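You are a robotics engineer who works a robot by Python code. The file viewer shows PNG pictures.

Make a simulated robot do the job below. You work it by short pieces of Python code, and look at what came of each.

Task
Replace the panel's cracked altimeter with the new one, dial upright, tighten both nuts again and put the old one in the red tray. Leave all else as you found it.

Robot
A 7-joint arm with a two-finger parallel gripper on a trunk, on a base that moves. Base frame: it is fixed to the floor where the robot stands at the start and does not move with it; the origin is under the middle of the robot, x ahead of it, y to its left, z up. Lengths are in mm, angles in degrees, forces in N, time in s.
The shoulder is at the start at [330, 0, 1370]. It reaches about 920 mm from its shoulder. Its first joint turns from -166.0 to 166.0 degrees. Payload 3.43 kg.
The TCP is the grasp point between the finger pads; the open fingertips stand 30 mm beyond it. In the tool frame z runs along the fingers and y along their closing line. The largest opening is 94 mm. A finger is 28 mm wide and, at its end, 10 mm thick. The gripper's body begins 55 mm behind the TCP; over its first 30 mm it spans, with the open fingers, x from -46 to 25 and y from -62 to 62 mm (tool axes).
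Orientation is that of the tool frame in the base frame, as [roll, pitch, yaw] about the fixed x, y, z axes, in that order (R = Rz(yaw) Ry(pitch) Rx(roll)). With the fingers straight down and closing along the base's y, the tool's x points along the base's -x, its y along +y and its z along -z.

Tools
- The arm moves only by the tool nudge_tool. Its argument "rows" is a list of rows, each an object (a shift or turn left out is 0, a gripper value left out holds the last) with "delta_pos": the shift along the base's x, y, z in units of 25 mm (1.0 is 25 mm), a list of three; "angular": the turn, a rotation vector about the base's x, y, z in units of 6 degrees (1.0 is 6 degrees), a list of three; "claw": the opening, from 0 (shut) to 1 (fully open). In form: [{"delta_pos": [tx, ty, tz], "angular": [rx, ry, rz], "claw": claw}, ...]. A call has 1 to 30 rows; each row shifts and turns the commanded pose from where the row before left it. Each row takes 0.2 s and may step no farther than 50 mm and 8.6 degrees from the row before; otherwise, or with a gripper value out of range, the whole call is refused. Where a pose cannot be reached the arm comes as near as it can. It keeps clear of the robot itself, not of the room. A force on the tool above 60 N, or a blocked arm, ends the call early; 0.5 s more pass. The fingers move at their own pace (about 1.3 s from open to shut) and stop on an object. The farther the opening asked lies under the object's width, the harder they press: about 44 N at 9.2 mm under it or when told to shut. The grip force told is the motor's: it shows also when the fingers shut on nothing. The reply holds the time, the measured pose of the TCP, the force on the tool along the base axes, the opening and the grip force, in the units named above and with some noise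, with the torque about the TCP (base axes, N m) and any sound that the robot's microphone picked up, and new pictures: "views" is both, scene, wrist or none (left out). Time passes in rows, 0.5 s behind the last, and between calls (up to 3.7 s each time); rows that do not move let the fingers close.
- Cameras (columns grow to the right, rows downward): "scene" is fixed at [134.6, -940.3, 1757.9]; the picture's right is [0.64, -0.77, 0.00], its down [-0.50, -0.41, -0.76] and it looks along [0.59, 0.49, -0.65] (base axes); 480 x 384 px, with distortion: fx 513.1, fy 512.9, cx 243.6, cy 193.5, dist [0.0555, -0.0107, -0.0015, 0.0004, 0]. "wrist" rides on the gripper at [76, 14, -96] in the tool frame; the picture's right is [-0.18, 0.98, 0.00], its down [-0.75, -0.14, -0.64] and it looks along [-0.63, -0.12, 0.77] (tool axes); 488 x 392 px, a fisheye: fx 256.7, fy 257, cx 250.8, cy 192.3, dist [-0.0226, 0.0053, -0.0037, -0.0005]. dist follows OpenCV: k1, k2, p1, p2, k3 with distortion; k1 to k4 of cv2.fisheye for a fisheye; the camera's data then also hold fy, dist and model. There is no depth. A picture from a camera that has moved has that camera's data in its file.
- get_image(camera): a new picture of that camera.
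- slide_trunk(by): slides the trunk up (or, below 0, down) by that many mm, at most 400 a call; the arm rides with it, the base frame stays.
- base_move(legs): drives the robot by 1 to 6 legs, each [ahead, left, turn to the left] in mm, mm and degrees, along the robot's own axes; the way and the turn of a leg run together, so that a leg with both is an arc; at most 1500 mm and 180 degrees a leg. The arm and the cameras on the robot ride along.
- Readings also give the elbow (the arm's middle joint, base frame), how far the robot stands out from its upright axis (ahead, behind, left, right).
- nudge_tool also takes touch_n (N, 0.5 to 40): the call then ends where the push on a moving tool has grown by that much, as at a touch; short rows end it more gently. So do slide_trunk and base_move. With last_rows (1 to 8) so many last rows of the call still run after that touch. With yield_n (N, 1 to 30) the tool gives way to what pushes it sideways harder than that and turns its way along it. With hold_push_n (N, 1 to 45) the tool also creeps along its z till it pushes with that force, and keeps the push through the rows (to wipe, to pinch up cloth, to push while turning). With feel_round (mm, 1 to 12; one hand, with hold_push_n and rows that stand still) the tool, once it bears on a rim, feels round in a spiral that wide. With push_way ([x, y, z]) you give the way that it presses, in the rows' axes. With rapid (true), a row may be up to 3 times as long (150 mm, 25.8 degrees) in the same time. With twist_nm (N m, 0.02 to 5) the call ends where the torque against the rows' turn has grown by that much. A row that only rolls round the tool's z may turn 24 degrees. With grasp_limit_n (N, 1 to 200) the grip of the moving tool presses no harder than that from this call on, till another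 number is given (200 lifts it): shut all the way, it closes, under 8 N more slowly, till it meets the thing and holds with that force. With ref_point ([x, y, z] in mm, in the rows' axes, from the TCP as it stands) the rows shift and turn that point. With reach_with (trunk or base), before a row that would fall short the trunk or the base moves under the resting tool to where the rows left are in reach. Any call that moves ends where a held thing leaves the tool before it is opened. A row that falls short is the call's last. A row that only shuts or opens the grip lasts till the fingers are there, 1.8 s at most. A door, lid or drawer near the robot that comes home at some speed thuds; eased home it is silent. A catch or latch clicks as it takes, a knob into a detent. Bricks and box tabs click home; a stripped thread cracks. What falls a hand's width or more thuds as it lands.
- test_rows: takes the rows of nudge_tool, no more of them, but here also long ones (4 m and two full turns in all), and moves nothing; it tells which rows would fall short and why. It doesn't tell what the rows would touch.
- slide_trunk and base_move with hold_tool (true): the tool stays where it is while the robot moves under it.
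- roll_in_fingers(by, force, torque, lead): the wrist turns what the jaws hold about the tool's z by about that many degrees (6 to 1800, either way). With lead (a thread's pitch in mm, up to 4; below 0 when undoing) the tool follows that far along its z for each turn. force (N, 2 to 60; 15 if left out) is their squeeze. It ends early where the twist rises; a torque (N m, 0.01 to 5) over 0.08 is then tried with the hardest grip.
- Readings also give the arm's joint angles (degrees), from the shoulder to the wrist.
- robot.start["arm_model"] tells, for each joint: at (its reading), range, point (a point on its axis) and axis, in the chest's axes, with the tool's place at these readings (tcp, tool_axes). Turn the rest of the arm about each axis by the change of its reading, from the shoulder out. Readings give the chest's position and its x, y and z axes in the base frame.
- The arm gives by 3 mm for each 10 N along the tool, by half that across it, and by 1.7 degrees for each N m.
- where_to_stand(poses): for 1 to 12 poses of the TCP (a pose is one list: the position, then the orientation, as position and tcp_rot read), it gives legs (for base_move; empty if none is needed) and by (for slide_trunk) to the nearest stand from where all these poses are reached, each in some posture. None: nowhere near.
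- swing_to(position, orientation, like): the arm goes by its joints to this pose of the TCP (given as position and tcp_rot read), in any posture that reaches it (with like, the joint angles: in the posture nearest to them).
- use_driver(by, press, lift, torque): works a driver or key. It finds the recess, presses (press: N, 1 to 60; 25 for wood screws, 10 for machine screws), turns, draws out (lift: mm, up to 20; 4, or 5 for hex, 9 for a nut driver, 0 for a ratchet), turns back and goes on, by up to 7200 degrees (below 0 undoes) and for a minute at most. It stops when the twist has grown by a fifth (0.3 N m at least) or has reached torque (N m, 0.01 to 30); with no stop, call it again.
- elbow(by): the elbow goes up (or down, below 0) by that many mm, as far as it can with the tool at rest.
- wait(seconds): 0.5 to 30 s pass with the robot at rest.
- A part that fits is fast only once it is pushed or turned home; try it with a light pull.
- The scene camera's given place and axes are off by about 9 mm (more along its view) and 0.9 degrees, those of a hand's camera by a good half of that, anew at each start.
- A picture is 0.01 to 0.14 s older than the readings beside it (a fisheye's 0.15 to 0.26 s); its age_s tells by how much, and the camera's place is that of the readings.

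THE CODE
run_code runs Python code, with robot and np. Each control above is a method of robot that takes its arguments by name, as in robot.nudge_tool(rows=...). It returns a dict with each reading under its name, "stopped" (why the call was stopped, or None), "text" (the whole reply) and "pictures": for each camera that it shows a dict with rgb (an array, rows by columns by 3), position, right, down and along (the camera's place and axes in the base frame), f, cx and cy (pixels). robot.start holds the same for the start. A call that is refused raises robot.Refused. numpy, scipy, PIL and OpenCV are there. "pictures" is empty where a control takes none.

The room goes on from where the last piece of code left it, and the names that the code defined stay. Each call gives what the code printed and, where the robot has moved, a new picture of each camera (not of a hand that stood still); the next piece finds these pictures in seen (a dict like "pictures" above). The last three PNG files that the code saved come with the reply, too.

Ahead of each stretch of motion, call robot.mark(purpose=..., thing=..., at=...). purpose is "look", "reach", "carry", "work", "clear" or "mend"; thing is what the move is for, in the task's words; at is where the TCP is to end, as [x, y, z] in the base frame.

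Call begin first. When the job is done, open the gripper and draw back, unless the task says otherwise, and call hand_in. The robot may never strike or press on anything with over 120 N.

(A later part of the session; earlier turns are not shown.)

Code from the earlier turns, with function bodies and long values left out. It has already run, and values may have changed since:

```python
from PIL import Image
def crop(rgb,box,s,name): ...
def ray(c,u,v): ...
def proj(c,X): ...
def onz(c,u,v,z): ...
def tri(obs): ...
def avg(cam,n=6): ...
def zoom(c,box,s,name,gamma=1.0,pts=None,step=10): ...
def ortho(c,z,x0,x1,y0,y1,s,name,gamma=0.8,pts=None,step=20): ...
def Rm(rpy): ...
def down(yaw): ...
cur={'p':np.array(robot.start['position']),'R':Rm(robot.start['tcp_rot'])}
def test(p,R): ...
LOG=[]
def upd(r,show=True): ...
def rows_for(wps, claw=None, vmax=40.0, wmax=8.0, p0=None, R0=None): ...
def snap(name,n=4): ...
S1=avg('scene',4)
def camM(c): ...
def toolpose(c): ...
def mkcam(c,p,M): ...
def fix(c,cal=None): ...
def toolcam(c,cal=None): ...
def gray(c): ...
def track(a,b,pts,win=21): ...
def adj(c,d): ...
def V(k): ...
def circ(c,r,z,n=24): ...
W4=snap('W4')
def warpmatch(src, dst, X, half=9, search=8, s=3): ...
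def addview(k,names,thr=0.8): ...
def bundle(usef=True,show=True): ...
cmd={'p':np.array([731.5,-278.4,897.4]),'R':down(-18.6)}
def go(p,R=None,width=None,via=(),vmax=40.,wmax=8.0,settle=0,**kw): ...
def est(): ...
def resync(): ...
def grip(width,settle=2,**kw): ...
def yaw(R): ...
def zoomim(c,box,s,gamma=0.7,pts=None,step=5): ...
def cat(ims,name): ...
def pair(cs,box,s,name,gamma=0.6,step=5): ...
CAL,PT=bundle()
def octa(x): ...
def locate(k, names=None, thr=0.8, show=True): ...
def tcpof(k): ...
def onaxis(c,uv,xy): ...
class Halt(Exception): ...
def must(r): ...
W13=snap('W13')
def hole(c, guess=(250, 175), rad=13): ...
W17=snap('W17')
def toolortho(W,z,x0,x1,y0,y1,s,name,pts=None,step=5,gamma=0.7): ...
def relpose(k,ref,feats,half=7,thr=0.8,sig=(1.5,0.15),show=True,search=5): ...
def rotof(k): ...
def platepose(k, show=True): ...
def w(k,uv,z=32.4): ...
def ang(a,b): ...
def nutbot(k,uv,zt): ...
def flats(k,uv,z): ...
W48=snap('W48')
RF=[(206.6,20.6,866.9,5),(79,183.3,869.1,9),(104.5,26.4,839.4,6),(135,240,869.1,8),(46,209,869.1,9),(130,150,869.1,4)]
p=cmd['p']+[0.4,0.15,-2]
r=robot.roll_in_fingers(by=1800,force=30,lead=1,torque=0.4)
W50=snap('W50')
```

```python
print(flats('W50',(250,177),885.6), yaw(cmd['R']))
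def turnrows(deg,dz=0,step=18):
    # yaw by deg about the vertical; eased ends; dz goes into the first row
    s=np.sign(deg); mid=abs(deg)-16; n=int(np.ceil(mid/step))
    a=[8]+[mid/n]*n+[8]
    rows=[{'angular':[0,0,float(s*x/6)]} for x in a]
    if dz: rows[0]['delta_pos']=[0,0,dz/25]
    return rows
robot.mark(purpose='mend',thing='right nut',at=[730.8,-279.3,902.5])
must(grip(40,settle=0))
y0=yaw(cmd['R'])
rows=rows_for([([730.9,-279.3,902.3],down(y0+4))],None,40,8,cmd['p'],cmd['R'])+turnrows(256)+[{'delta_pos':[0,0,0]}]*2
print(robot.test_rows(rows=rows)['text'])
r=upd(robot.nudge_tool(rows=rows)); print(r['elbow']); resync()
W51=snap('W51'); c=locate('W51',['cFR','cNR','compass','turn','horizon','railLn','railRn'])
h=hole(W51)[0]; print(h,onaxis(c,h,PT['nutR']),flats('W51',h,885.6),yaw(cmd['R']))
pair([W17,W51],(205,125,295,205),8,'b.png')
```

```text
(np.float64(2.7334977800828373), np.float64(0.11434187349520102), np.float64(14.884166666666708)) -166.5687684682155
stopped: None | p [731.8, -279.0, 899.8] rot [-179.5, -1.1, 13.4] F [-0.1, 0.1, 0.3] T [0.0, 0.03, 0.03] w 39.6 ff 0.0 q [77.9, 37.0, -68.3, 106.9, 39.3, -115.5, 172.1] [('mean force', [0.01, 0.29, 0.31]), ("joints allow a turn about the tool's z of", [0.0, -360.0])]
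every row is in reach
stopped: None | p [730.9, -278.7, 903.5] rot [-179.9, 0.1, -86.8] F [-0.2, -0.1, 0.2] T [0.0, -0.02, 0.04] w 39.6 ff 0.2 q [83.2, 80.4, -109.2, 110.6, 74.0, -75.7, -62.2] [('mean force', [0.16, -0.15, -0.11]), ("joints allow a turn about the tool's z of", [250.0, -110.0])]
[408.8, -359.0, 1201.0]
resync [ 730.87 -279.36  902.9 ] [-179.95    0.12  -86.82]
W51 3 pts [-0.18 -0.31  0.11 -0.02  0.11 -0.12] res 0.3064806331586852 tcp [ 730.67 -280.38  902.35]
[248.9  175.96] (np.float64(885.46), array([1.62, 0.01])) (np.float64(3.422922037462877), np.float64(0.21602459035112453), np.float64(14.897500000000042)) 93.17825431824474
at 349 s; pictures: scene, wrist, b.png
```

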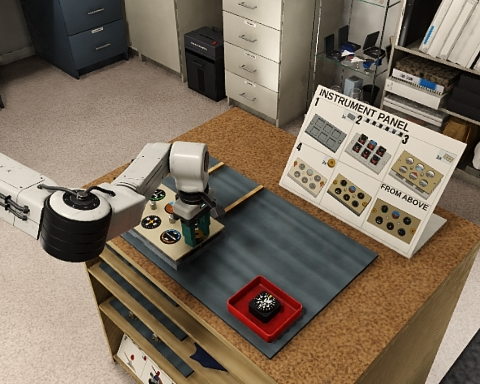

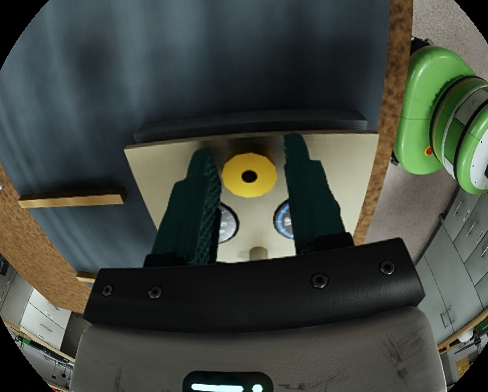

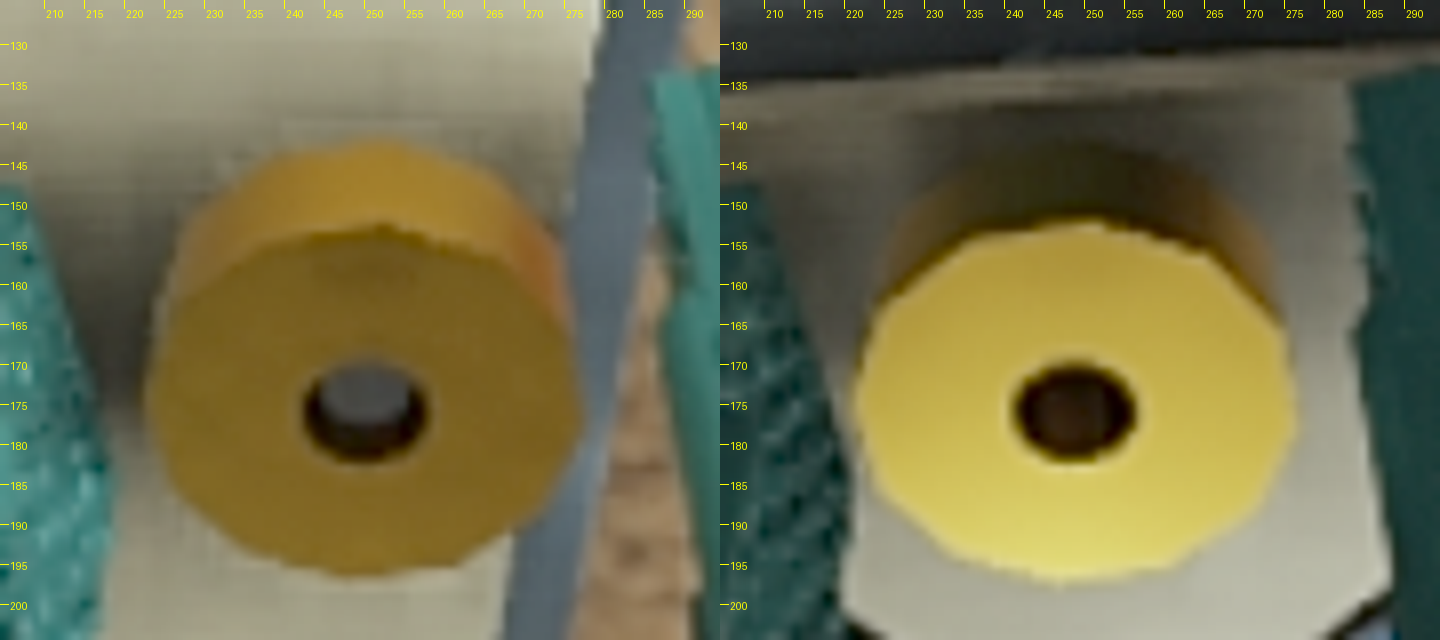

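```python
robot.mark(purpose='work',thing='right nut',at=[730.8,-279.3,900])
must(upd(robot.nudge_tool(rows=[{'delta_pos':[0.45/25,0.3/25,0],'claw':0}]+[{'delta_pos':[0,0,0]}]*3,grasp_limit_n=18)))
tot=0
for i,a in enumerate([180,240,240]):
    r=upd(robot.nudge_tool(rows=turnrows(-a,dz=-a/360),twist_nm=0.12)); must(r); tot+=a
    must(grip(39,settle=0))
    must(upd(robot.nudge_tool(rows=turnrows(240,step=23)+([{'delta_pos':[0,0,0]}]*2 if i==2 else []))))
    if i<2: must(grip(0,settle=0))
resync()
W52=snap('W52'); c=locate('W52',['cFR','cNR','compass','turn','horizon','railLn','railRn'])
h=hole(W52)[0]; print(h,onaxis(c,h,PT['nutR']),flats('W52',h,884),yaw(cmd['R']))
pair([W17,W52],(205,125,295,205),8,'b.png')
```

```text
stopped: None | p [731.1, -278.5, 902.3] rot [179.9, 0.2, -86.9] F [-0.7, 0.1, 0.4] T [-0.02, -0.05, 0.0] w 28.5 ff 16.2 q [83.1, 80.3, -109.2, 110.5, 74.0, -75.8, -62.1] [('mean force', [-0.27, 0.17, 0.2]), ("joints allow a turn about the tool's z of", [250.0, -110.0])]
stopped: None | p [731.3, -278.8, 901.2] rot [-179.8, 0.1, 92.7] F [-1.3, -0.1, -2.5] T [0.0, -0.03, -0.04] w 28.5 ff 16.4 q [85.6, 57.9, -91.6, 109.4, 58.9, -99.0, 108.9] [("joints allow a turn about the tool's z of", [70.0, -290.0])]
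stopped: None | p [731.9, -278.9, 902.9] rot [-179.9, 0.2, 92.8] F [-0.5, -0.2, 0.2] T [0.01, 0.02, -0.03] w 38.7 ff 0.1 q [85.5, 57.9, -91.5, 109.4, 59.0, -99.1, 108.9] [('mean force', [-0.19, 0.04, -1.74]), ("joints allow a turn about the tool's z of", [70.0, -290.0])]
stopped: None | p [732.1, -277.5, 901.6] rot [179.8, 0.3, -27.0] F [0.0, 0.1, 0.8] T [-0.02, 0.04, -0.01] w 38.7 ff 0.1 q [81.2, 85.1, -113.3, 110.6, 76.6, -70.5, -120.2] [("joints allow a turn about the tool's z of", [310.0, -50.0])]
stopped: None | p [731.0, -278.9, 902.9] rot [179.7, 0.3, -27.0] F [1.2, -2.5, 1.5] T [0.01, 0.0, -0.01] w 28.6 ff 17.1 q [81.2, 85.1, -113.3, 110.6, 76.6, -70.6, -120.2] [('mean force', [0.05, -0.37, 0.46]), ("joints allow a turn about the tool's z of", [310.0, -50.0])]
stopped: None | p [731.6, -279.2, 902.1] rot [-179.8, 0.2, 93.0] F [-0.3, 0.0, 0.7] T [-0.01, -0.02, 0.02] w 28.6 ff 16.5 q [85.5, 58.0, -91.7, 109.4, 58.9, -99.1, 108.9] [("joints allow a turn about the tool's z of", [70.0, -290.0])]
stopped: None | p [731.7, -279.3, 901.7] rot [-179.8, 0.2, 92.9] F [-0.6, 0.0, 0.5] T [0.03, -0.01, 0.01] w 38.6 ff 0.0 q [85.5, 58.0, -91.7, 109.3, 58.9, -99.0, 108.9] [('mean force', [-0.31, 0.19, 0.52]), ("joints allow a turn about the tool's z of", [70.0, -290.0])]
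stopped: None | p [731.9, -279.0, 901.9] rot [179.8, 0.3, -27.2] F [0.2, -0.6, -0.3] T [-0.02, 0.01, 0.03] w 38.6 ff 0.0 q [81.0, 85.5, -113.7, 110.5, 76.9, -69.9, -120.1] [("joints allow a turn about the tool's z of", [310.0, -50.0])]
stopped: None | p [732.1, -279.5, 902.0] rot [179.7, 0.2, -27.3] F [1.7, -2.5, 0.1] T [0.08, 0.02, 0.0] w 28.5 ff 16.3 q [81.0, 85.5, -113.7, 110.5, 76.9, -70.0, -120.0] [('mean force', [0.34, -0.61, 0.15]), ("joints allow a turn about the tool's z of", [310.0, -50.0])]
stopped: None | p [732.1, -278.9, 901.9] rot [-179.8, 0.2, 92.9] F [-0.4, 0.6, 0.0] T [-0.03, 0.0, -0.04] w 28.5 ff 15.6 q [85.6, 58.6, -92.3, 109.5, 59.3, -98.4, 109.4] [("joints allow a turn about the tool's z of", [70.0, -290.0])]
stopped: None | p [731.8, -278.7, 901.4] rot [-179.8, 0.2, 92.9] F [0.3, 0.1, 1.2] T [0.0, 0.01, 0.01] w 38.6 ff 0.0 q [85.6, 58.6, -92.2, 109.5, 59.4, -98.4, 109.3] [('mean force', [-0.19, 0.29, -0.79]), ("joints allow a turn about the tool's z of", [70.0, -290.0])]
stopped: None | p [733.6, -278.5, 902.1] rot [179.8, 0.3, -27.1] F [-0.1, 0.6, 0.4] T [-0.01, -0.01, 0.03] w 38.6 ff 0.1 q [80.9, 85.5, -113.7, 110.4, 76.9, -69.9, -120.1] [('mean force', [0.27, 0.2, -0.04]), ("joints allow a turn about the tool's z of", [310.0, -50.0])]
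resync [ 733.03 -279.33  901.9 ] [179.81   0.24 -27.13]
W52 4 pts [-0.52  0.43 -0.15 -0.03  0.09  0.04] res 0.5518732205632091 tcp [ 731.76 -279.82  901.63]
[251.17 174.1 ] (np.float64(882.82), array([-0.55,  0.  ])) (np.float64(2.826261319484887), np.float64(0.1157519854830585), np.float64(14.920833333333377)) 152.86883825970955
at 376 s; pictures: scene, wrist, b.png
```

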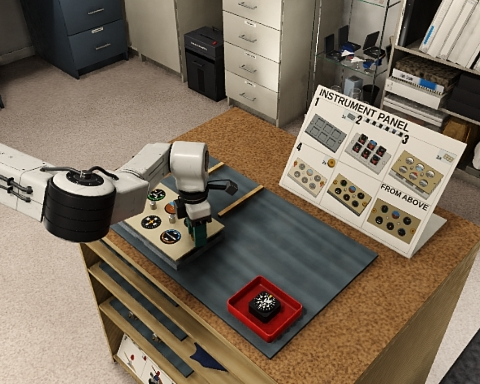

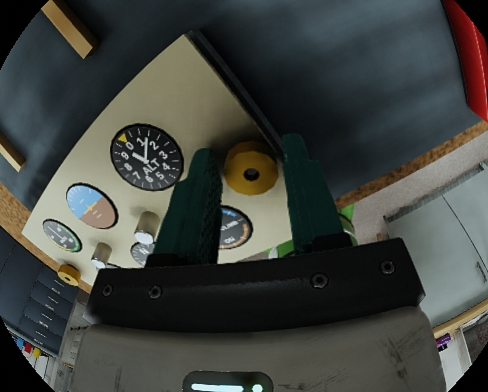

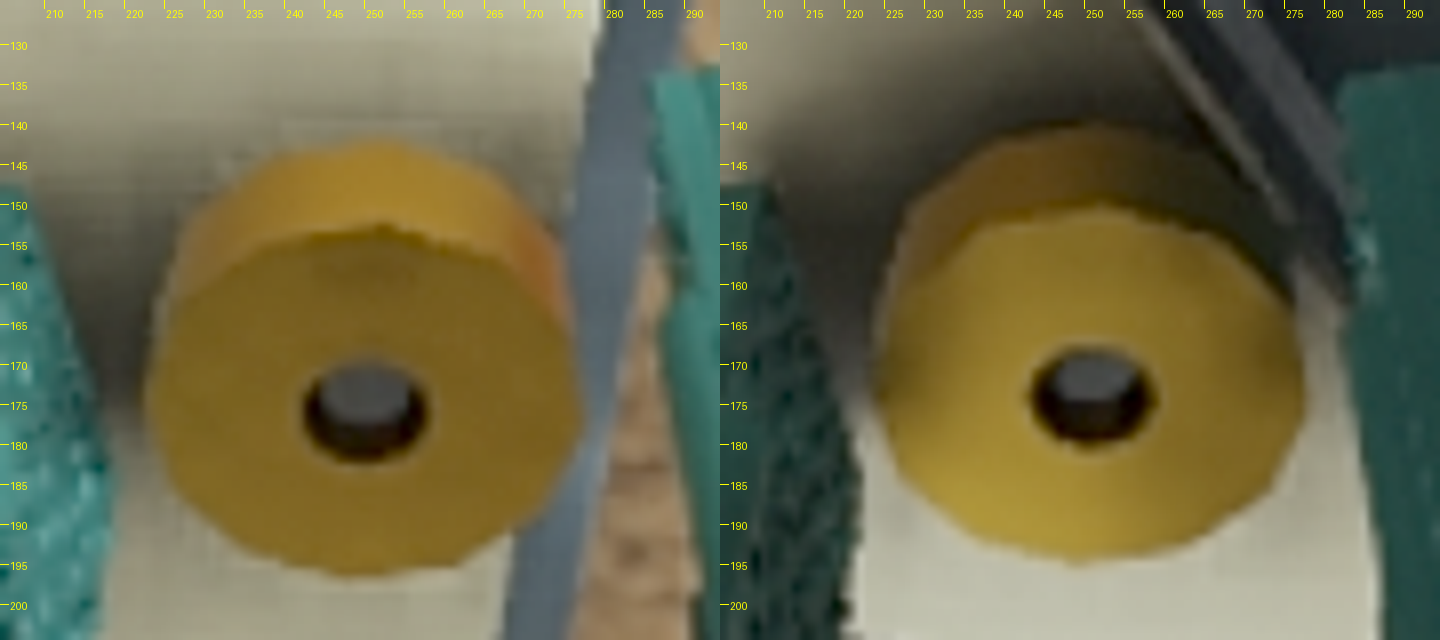

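```python
must(upd(robot.nudge_tool(rows=[{'delta_pos':[-0.3/25,-0.2/25,-0.3/25],'claw':0}]+[{'delta_pos':[0,0,0]}]*3,grasp_limit_n=30)))
r=robot.roll_in_fingers(by=480,force=30,lead=1,torque=0.4); upd(r,False); print(r['text'])
resync()
W53=snap('W53'); c=locate('W53',['cFR','cNR','compass','turn','horizon','railLn','railRn'])
pair([W17,W53],(205,125,295,205),8,'b.png')
```

```text
stopped: None | p [732.1, -279.2, 902.0] rot [179.8, 0.3, -27.1] F [-0.4, -0.6, 0.3] T [-0.03, 0.02, 0.01] w 28.6 ff 29.0 q [81.0, 85.4, -113.7, 110.5, 76.9, -69.9, -120.1] [('mean force', [-0.6, 0.38, -0.05]), ("joints allow a turn about the tool's z of", [310.0, -50.0])]
clock: 414.4
position: [731.0, -279.6, 899.5]
tcp_rot: [-179.7, -0.3, 13.8]
ft_force: [0.8, 2.0, 4.0]
ft_torque: [-0.01, 0.07, 0.14]
gripper_width: 28.7
finger_force: 28.7
joint angles: [77.7, 37.2, -68.6, 106.4, 39.1, -115.5, 171.8]
elbow: [417.1, -223.0, 990.3]
trunk travel left (down, up): [-470.0, 140.0]
robot x, y, heading: [3.9, -0.0, -0.1]
stands out: [834.0, 450.0, 290.0, 332.0]
chest position: [329.8, 1.6, 1274.7]
chest axes: [[1.0, 0.0003, 0.0], [-0.0003, 1.0, -0.0001], [0.0, 0.0001, 1.0]]
fingers rolled: 406.0
strokes: 10
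stopped: the arm has no room for the strokes
resync [ 731.51 -280.43  898.88] [-179.67   -0.34   13.75]
W53 5 pts [-1.2   1.39  0.28  0.01  0.06  0.18] res 0.5438141450218836 tcp [ 730.73 -280.11  898.63]
at 414 s; pictures: scene, wrist, b.png
```

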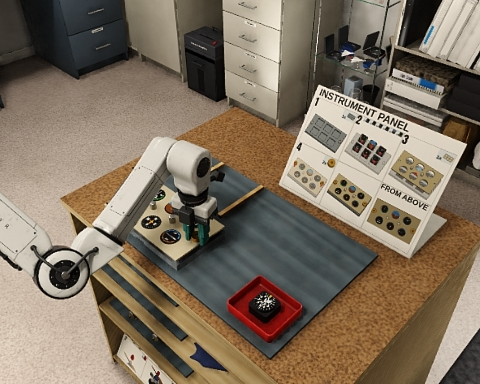

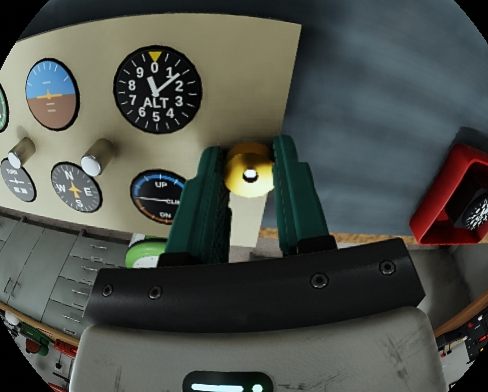

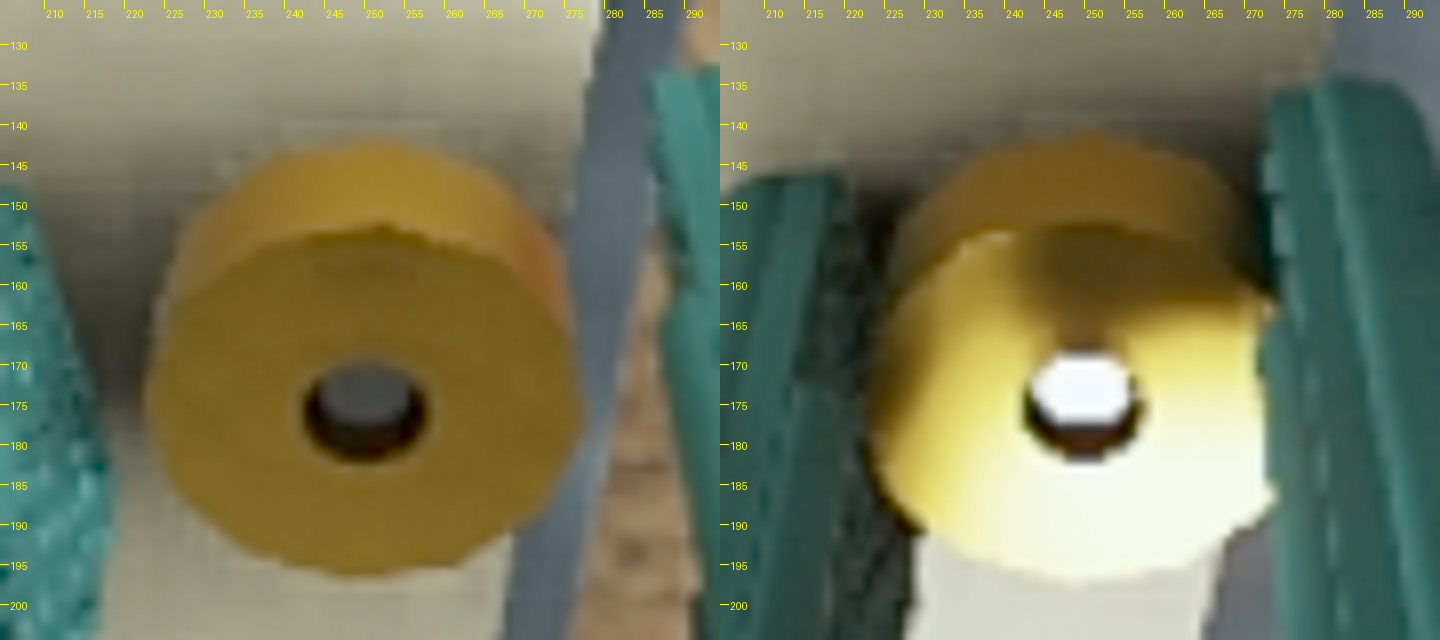

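```python
robot.mark(purpose='mend',thing='right nut',at=[730.8,-279.3,900])
must(grip(40,settle=0))
W54=snap('W54'); locate('W54',['cFR','cNR','compass','turn','horizon'])
fl=flats('W54',(250,175.5),883.4); y0=yaw(cmd['R']); print(fl,y0)
back=120+((fl[0]-y0+15)%30-15); print(back)
rows=rows_for([([731.0,-279.5,900.2],down(y0+4))],None,40,8,cmd['p'],cmd['R'])+turnrows(back-4)+[{'delta_pos':[0,0,0]}]*2
r=upd(robot.nudge_tool(rows=rows)); print(r['elbow']); resync()
W55=snap('W55'); c=locate('W55',['cFR','cNR','compass','turn','horizon','railLn','railRn'])
h=hole(W55)[0]; print(h,onaxis(c,h,PT['nutR']),flats('W55',h,883.4),yaw(cmd['R'])%30)
pair([W17,W55],(205,125,295,205),8,'b.png')
```

```text
stopped: None | p [731.1, -279.9, 899.1] rot [-179.7, -0.3, 13.8] F [0.3, 0.2, -0.2] T [0.03, -0.02, -0.04] w 40.6 ff 0.0 q [77.6, 37.1, -68.6, 106.4, 39.0, -115.5, 171.8] [('mean force', [-0.32, 0.62, 0.68]), ("joints allow a turn about the tool's z of", [0.0, -360.0])]
W54 5 pts [-1.3   0.98  0.36  0.06 -0.06  0.08] res 0.6464258292632792 tcp [ 730.91 -280.48  898.16]
(np.float64(16.68890859043804), np.float64(0.25179367699829774), np.float64(15.537222222222272)) -166.24619080391284
122.93509939435089
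stopped: None | p [730.5, -278.1, 900.0] rot [-179.9, 0.1, 136.0] F [-0.1, 0.1, 0.1] T [-0.02, -0.01, 0.01] w 40.6 ff 0.0 q [85.9, 65.1, -98.0, 110.0, 63.7, -91.4, 69.5] [('mean force', [-0.09, 0.23, -0.19]), ("joints allow a turn about the tool's z of", [120.0, -250.0])]
[389.7, -332.4, 1111.9]
resync [ 730.83 -278.15  900.14] [-179.87    0.11  136.03]
W55 3 pts [-0.37 -0.65 -1.29 -0.02 -0.05 -0.12] res 0.492957317204457 tcp [ 730.74 -278.97  899.06]
[250.49 176.28] (np.float64(883.63), array([-0.83, -0.01])) (np.float64(20.58352114814374), np.float64(0.07408345424094459), np.float64(15.253611111111157)) 16.025088502008977
at 418 s; pictures: scene, wrist, b.png
```

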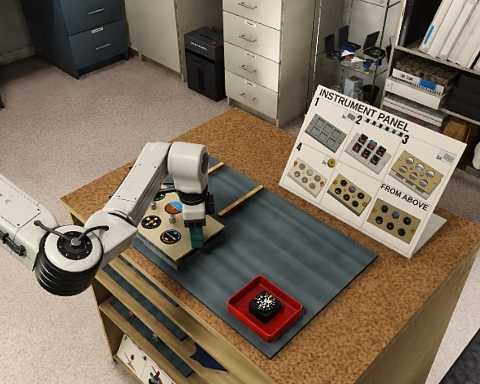

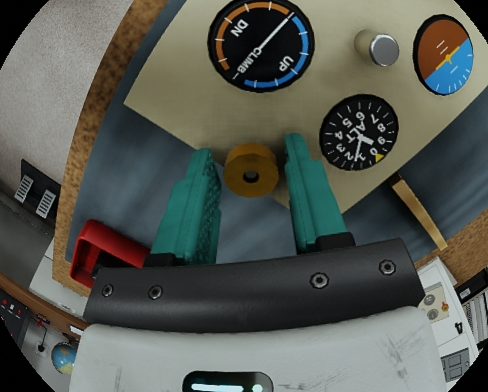

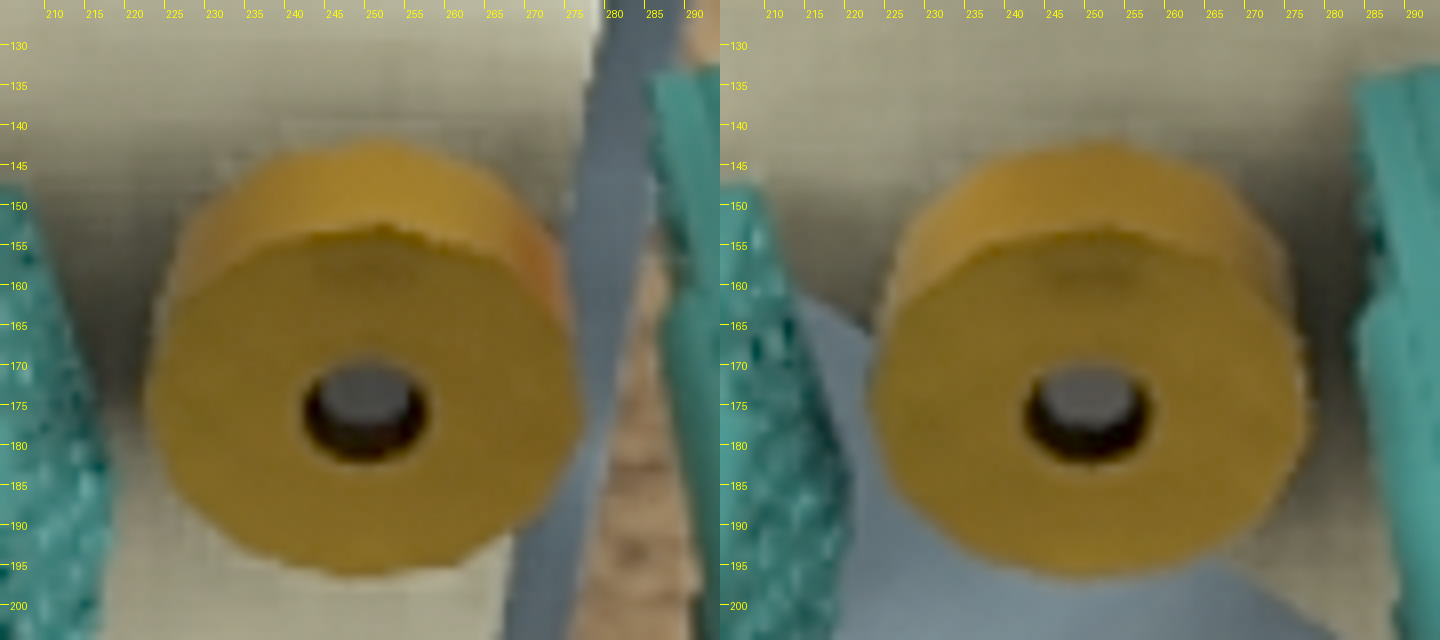

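```python
robot.mark(purpose='work',thing='right nut',at=[730.8,-279.3,900])
must(grip(0,settle=1,grasp_limit_n=200))
y0=yaw(cur['R'])
r=upd(robot.nudge_tool(rows=[{'angular':[0,0,-1.5/6]}]*26,twist_nm=0.4)); print(r['text']); print('turned',yaw(cur['R'])-y0)
resync()
W56=snap('W56'); c=locate('W56',['cFR','cNR','compass','turn','horizon','railLn','railRn'])
pair([W55,W56],(205,125,295,205),8,'b.png')
```

```text
stopped: None | p [730.6, -278.2, 899.7] rot [-179.9, 0.1, 136.0] F [1.4, 0.9, -0.1] T [-0.18, 0.2, -0.05] w 28.3 ff 44.2 q [85.8, 65.1, -98.0, 109.9, 63.7, -91.4, 69.5] [('mean force', [-0.41, -0.2, 0.13]), ("joints allow a turn about the tool's z of", [120.0, -250.0])]
stopped: stopped in row 3: the torque grew by the amount asked; the commanded pose is now the measured one | p [730.8, -278.4, 899.7] rot [-179.9, 0.2, 134.4] F [-0.2, 0.2, 1.2] T [-0.06, 0.11, -0.15] w 28.4 ff 43.8 q [85.8, 64.7, -97.7, 109.8, 63.5, -91.7, 71.0] [("joints allow a turn about the tool's z of", [120.0, -250.0]), ('stopped in row 3', 'the torque grew by the amount asked; the commanded pose is now the measured one')]
clock: 420.6
position: [730.8, -278.4, 899.7]
tcp_rot: [-179.9, 0.2, 134.4]
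ft_force: [-0.2, 0.2, 1.2]
ft_torque: [-0.06, 0.11, -0.15]
gripper_width: 28.4
finger_force: 43.8
joint angles: [85.8, 64.7, -97.7, 109.8, 63.5, -91.7, 71.0]
elbow: [389.3, -331.7, 1111.2]
joints allow a turn about the tool's z of: [120.0, -250.0]
trunk travel left (down, up): [-469.0, 141.0]
robot x, y, heading: [3.9, -0.0, -0.1]
stands out: [783.0, 450.0, 290.0, 411.0]
chest position: [329.1, -0.2, 1273.4]
chest axes: [[1.0, 0.0, -0.0001], [0.0, 1.0, 0.0001], [0.0001, -0.0001, 1.0]]
stopped in row 3: the torque grew by the amount asked; the commanded pose is now the measured one
turned -1.600174532482157
resync [ 731.01 -278.81  899.75] [-179.9     0.2   134.41]
W56 3 pts [ 0.04 -0.07 -0.74  0.01 -0.02 -0.14] res 0.5496523971827401 tcp [ 731.12 -279.37  899.06]
at 421 s; pictures: scene, wrist, b.png
```

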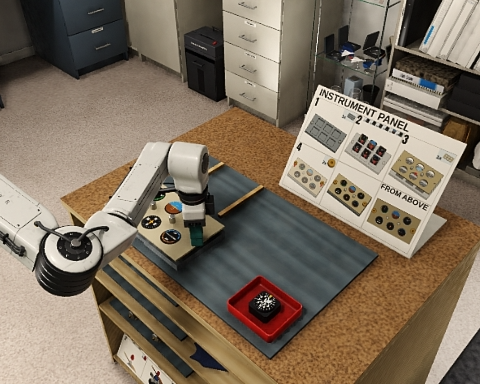

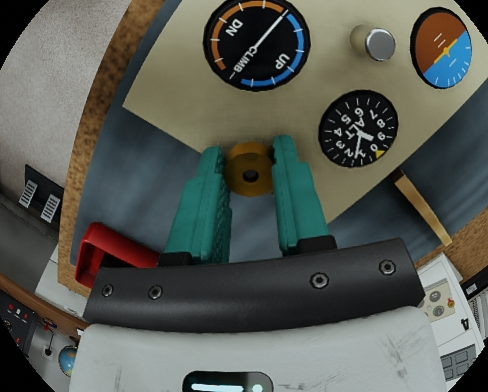

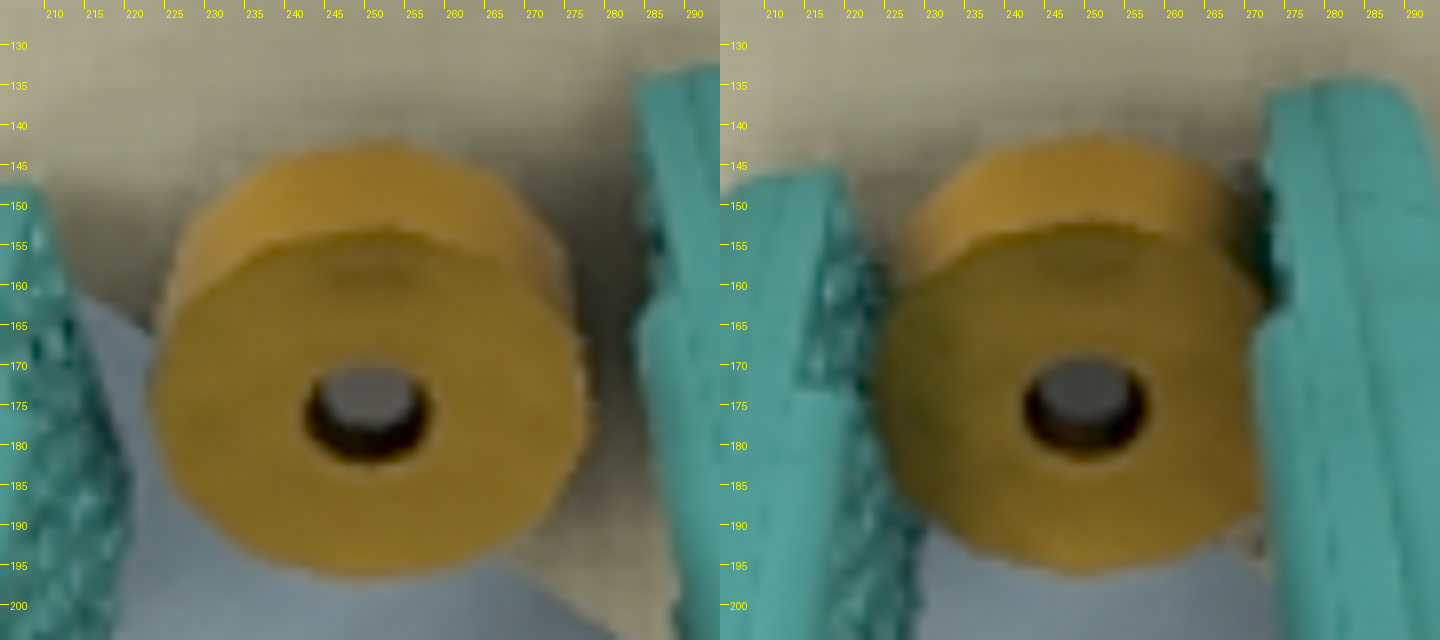

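```python
print('left flats',flats('W45',(250.2,173),883.4),'orig',flats('W17',(250.2,175.9),883.4))
r=upd(robot.nudge_tool(rows=[{'angular':[0,0,-0.5/6]}]*3+[{'delta_pos':[0,0,0]}]*2)); print(r['text'])
W57=snap('W57')
pair([W56,W57],(205,125,295,205),8,'b.png')
```

```text
left flats (np.float64(18.988036275562965), np.float64(0.18985272402521985), np.float64(14.874444444444489)) orig (np.float64(8.609900777760373), np.float64(0.09875679467266468), np.float64(15.501111111111161))
stopped: None | p [730.8, -278.4, 899.7] rot [180.0, 0.2, 133.8] F [-0.2, 0.9, 0.6] T [-0.14, 0.24, 0.29] w 28.4 ff 43.9 q [85.9, 64.6, -97.6, 109.8, 63.4, -91.8, 71.3] [('mean force', [-1.02, -0.11, 1.1]), ("joints allow a turn about the tool's z of", [110.0, -250.0])]
clock: 422.1
position: [730.8, -278.4, 899.7]
tcp_rot: [180.0, 0.2, 133.8]
ft_force: [-0.2, 0.9, 0.6]
mean force: [-1.02, -0.11, 1.1]
ft_torque: [-0.14, 0.24, 0.29]
gripper_width: 28.4
finger_force: 43.9
joint angles: [85.9, 64.6, -97.6, 109.8, 63.4, -91.8, 71.3]
elbow: [391.3, -328.4, 1111.6]
joints allow a turn about the tool's z of: [110.0, -250.0]
trunk travel left (down, up): [-469.0, 141.0]
robot x, y, heading: [3.9, -0.0, -0.1]
stands out: [783.0, 450.0, 290.0, 411.0]
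chest position: [329.0, -0.2, 1273.4]
chest axes: [[1.0, 0.0, -0.0001], [0.0, 1.0, 0.0001], [0.0001, -0.0001, 1.0]]
at 422 s; pictures: scene, wrist, b.png
```

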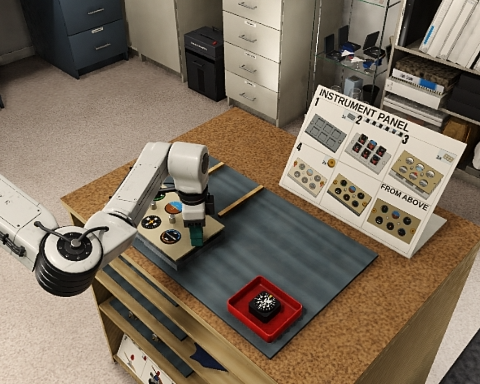

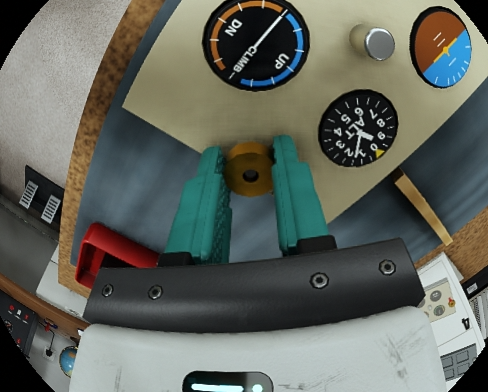

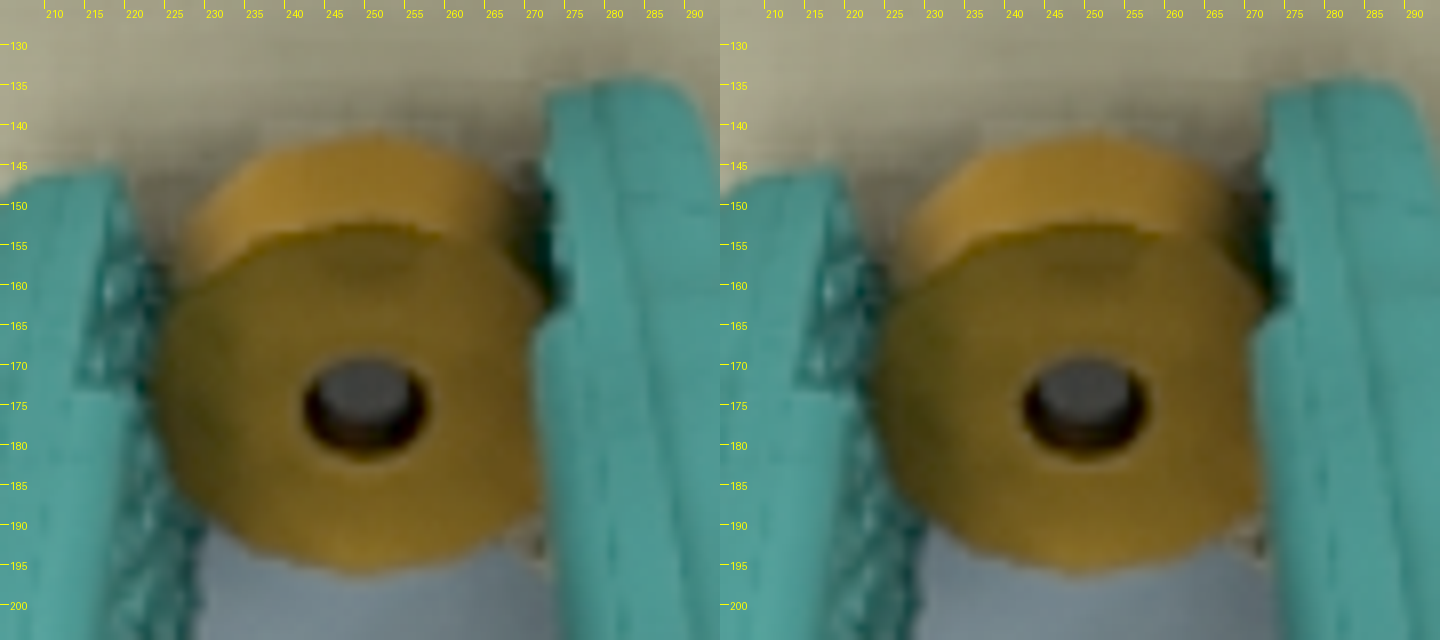

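```python
r=upd(robot.nudge_tool(rows=[{'angular':[0,0,-0.5/6]}]*2+[{'delta_pos':[0,0,0]}]*2)); print(r['text'])
```

```text
stopped: None | p [730.9, -278.5, 899.7] rot [-179.9, 0.3, 132.9] F [-1.0, 0.2, 3.3] T [-0.07, 0.15, 0.41] w 28.4 ff 44.0 q [85.8, 64.4, -97.5, 109.8, 63.2, -92.0, 72.2] [('mean force', [-0.91, -0.02, 3.11]), ("joints allow a turn about the tool's z of", [110.0, -250.0])]
clock: 423.0
position: [730.9, -278.5, 899.7]
tcp_rot: [-179.9, 0.3, 132.9]
ft_force: [-1.0, 0.2, 3.3]
mean force: [-0.91, -0.02, 3.11]
ft_torque: [-0.07, 0.15, 0.41]
gripper_width: 28.4
finger_force: 44.0
joint angles: [85.8, 64.4, -97.5, 109.8, 63.2, -92.0, 72.2]
elbow: [390.0, -328.0, 1107.2]
joints allow a turn about the tool's z of: [110.0, -250.0]
trunk travel left (down, up): [-469.0, 141.0]
robot x, y, heading: [3.9, -0.0, -0.1]
stands out: [784.0, 450.0, 290.0, 410.0]
chest position: [329.0, -0.2, 1273.5]
chest axes: [[1.0, 0.0, -0.0001], [0.0, 1.0, 0.0], [0.0001, 0.0, 1.0]]
at 423 s; pictures: scene, wrist
```

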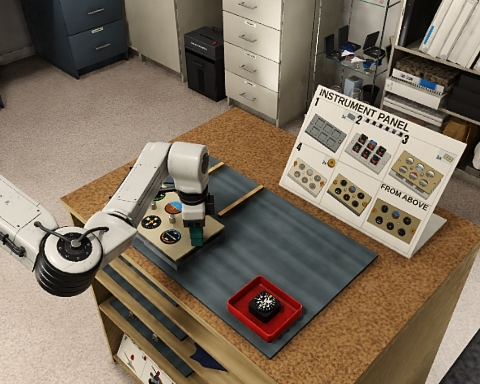

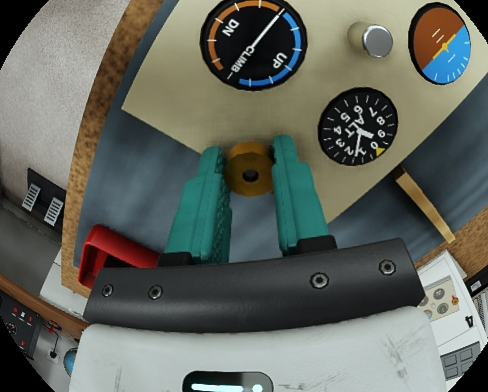

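```python
robot.mark(purpose='clear',thing='right nut',at=[731,-279,1030])
must(grip(44,settle=0)); resync()
p=cmd['p'].copy(); R=cmd['R']
rows=rows_for([(p+[0,0,25],None),([731,-279,1030],down(-4))],None,28,8,p,R)
for r_ in rows[1:]: r_['claw']=1.0
must(upd(robot.nudge_tool(rows=rows+[{'delta_pos':[0,0,0]}]*2))); resync()
W58=snap('W58'); c=locate('W58',['cFR','cNR','cFL','compass','turn','horizon','railLn','railRn'])
a=ortho(V('W1'),867,620,860,-620,20,2,None,step=50); b=ortho(c,867,620,860,-620,20,2,None,step=50)
im=Image.new('RGB',(a.width,a.height*2)); im.paste(a,(0,0)); im.paste(b,(0,a.height)); im.save('a.png')
S3=avg('scene',4); pair([S1,S3],(95,150,315,350),3,'b.png',0.8,20)
print([ (r['clock'],r[k]) for r in LOG for k in r if 'sound' in k or 'hear' in k])
```

```text
stopped: None | p [732.4, -280.0, 899.3] rot [-179.8, 0.1, 132.4] F [-0.5, -0.1, -0.7] T [0.01, 0.03, 0.0] w 44.2 ff 0.0 q [85.8, 64.3, -97.5, 109.7, 63.1, -92.0, 72.7] [('mean force', [-0.36, 0.0, 1.42]), ("joints allow a turn about the tool's z of", [110.0, -250.0])]
resync [ 732.32 -278.91  898.53] [-179.88    0.18  132.39]
stopped: None | p [730.1, -278.0, 1029.7] rot [180.0, 0.3, 175.9] F [0.7, -0.1, 0.3] T [0.01, 0.01, -0.02] w 93.5 ff 0.1 q [85.5, 78.2, -87.6, 117.3, 80.4, -97.2, 35.1] [('mean force', [0.01, 0.04, 0.14]), ("joints allow a turn about the tool's z of", [140.0, -200.0])]
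resync [ 730.02 -278.41 1029.63] [179.95   0.22 175.84]
W58 8 pts [-0.91 -0.23  1.33 -0.05 -0.07  0.  ] res 0.576314893893425 tcp [ 729.14 -279.13 1031.02]
[]
at 426 s; pictures: scene, wrist, a.png, b.png
```

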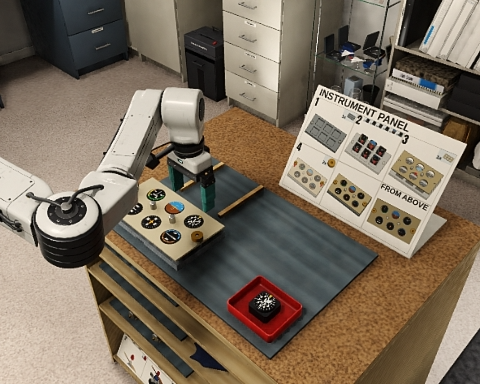

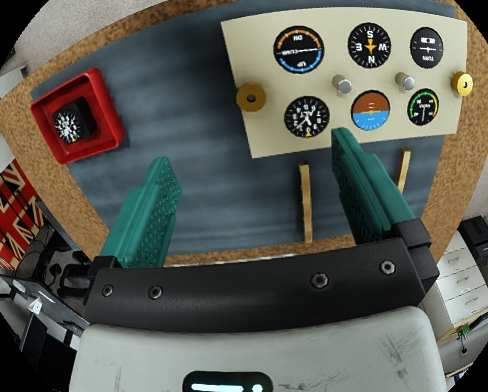

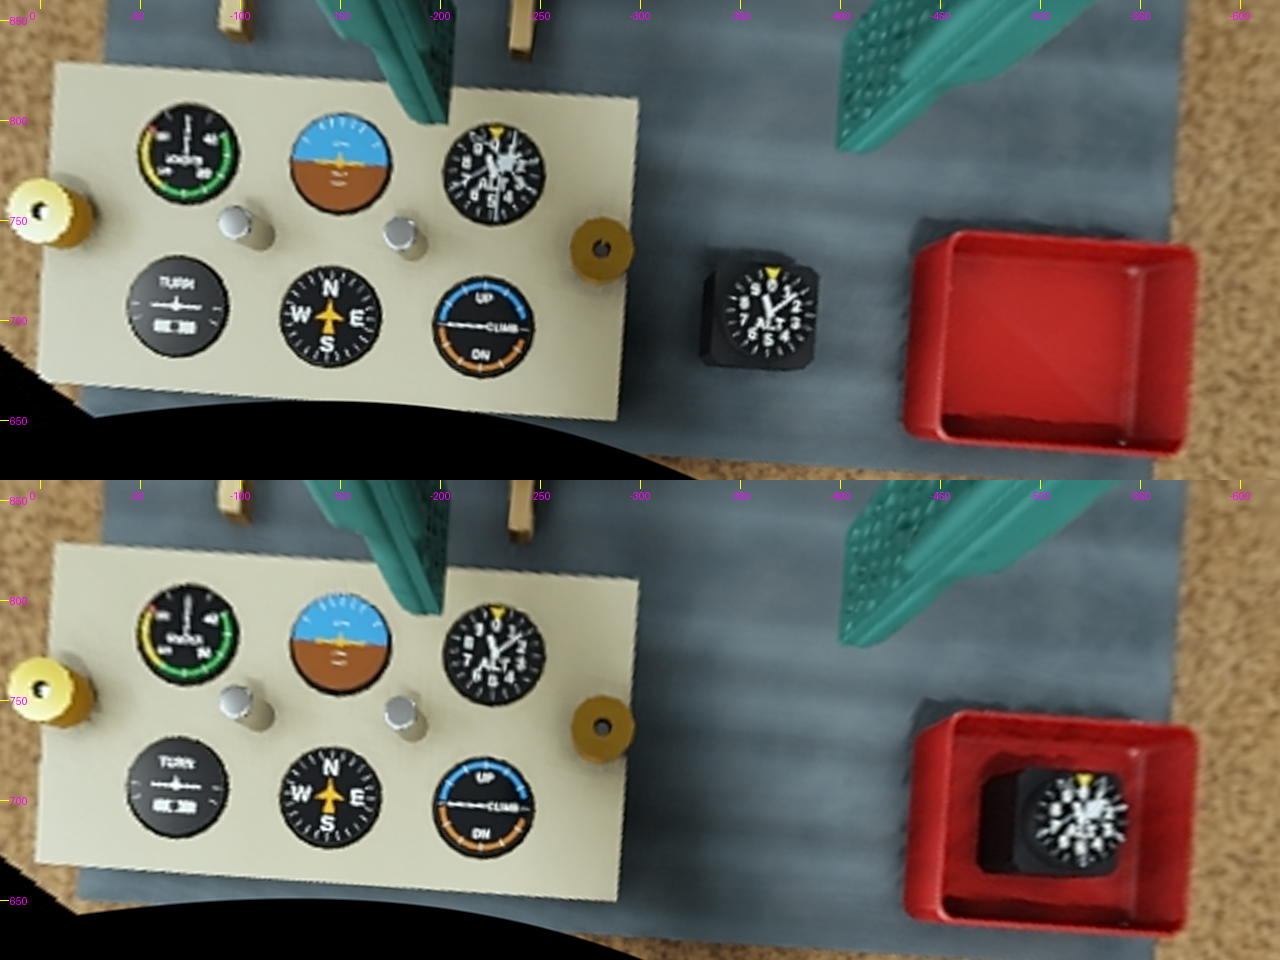

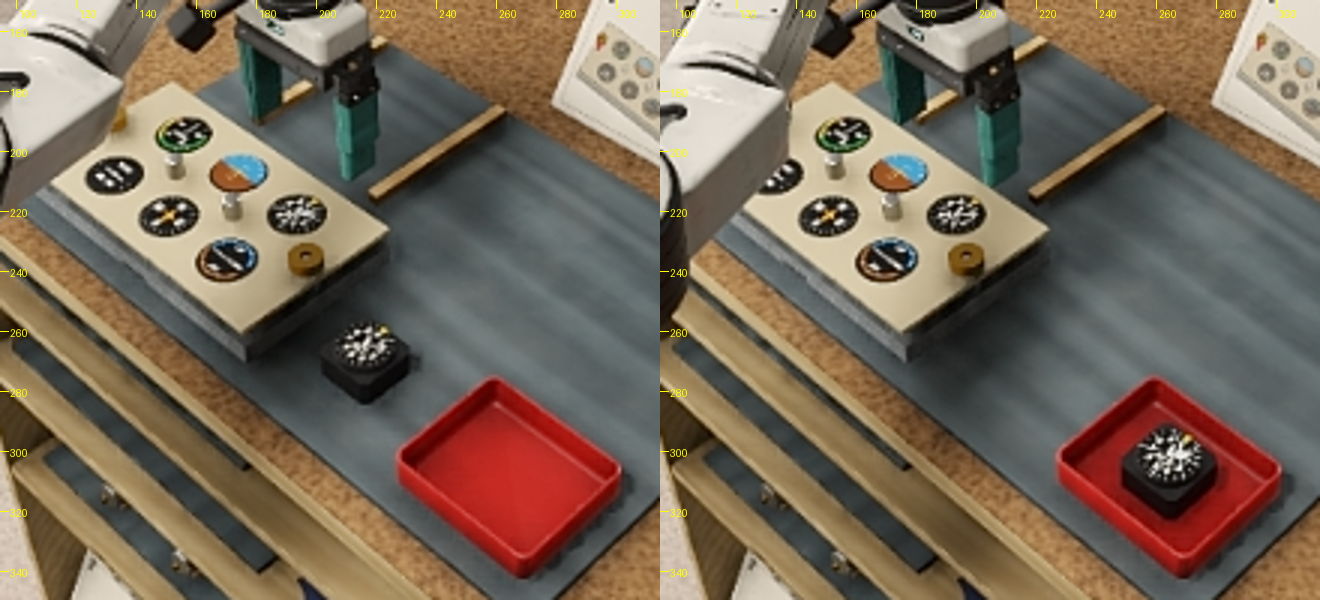

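Request:
hand_in()

```text
Handed in.
```

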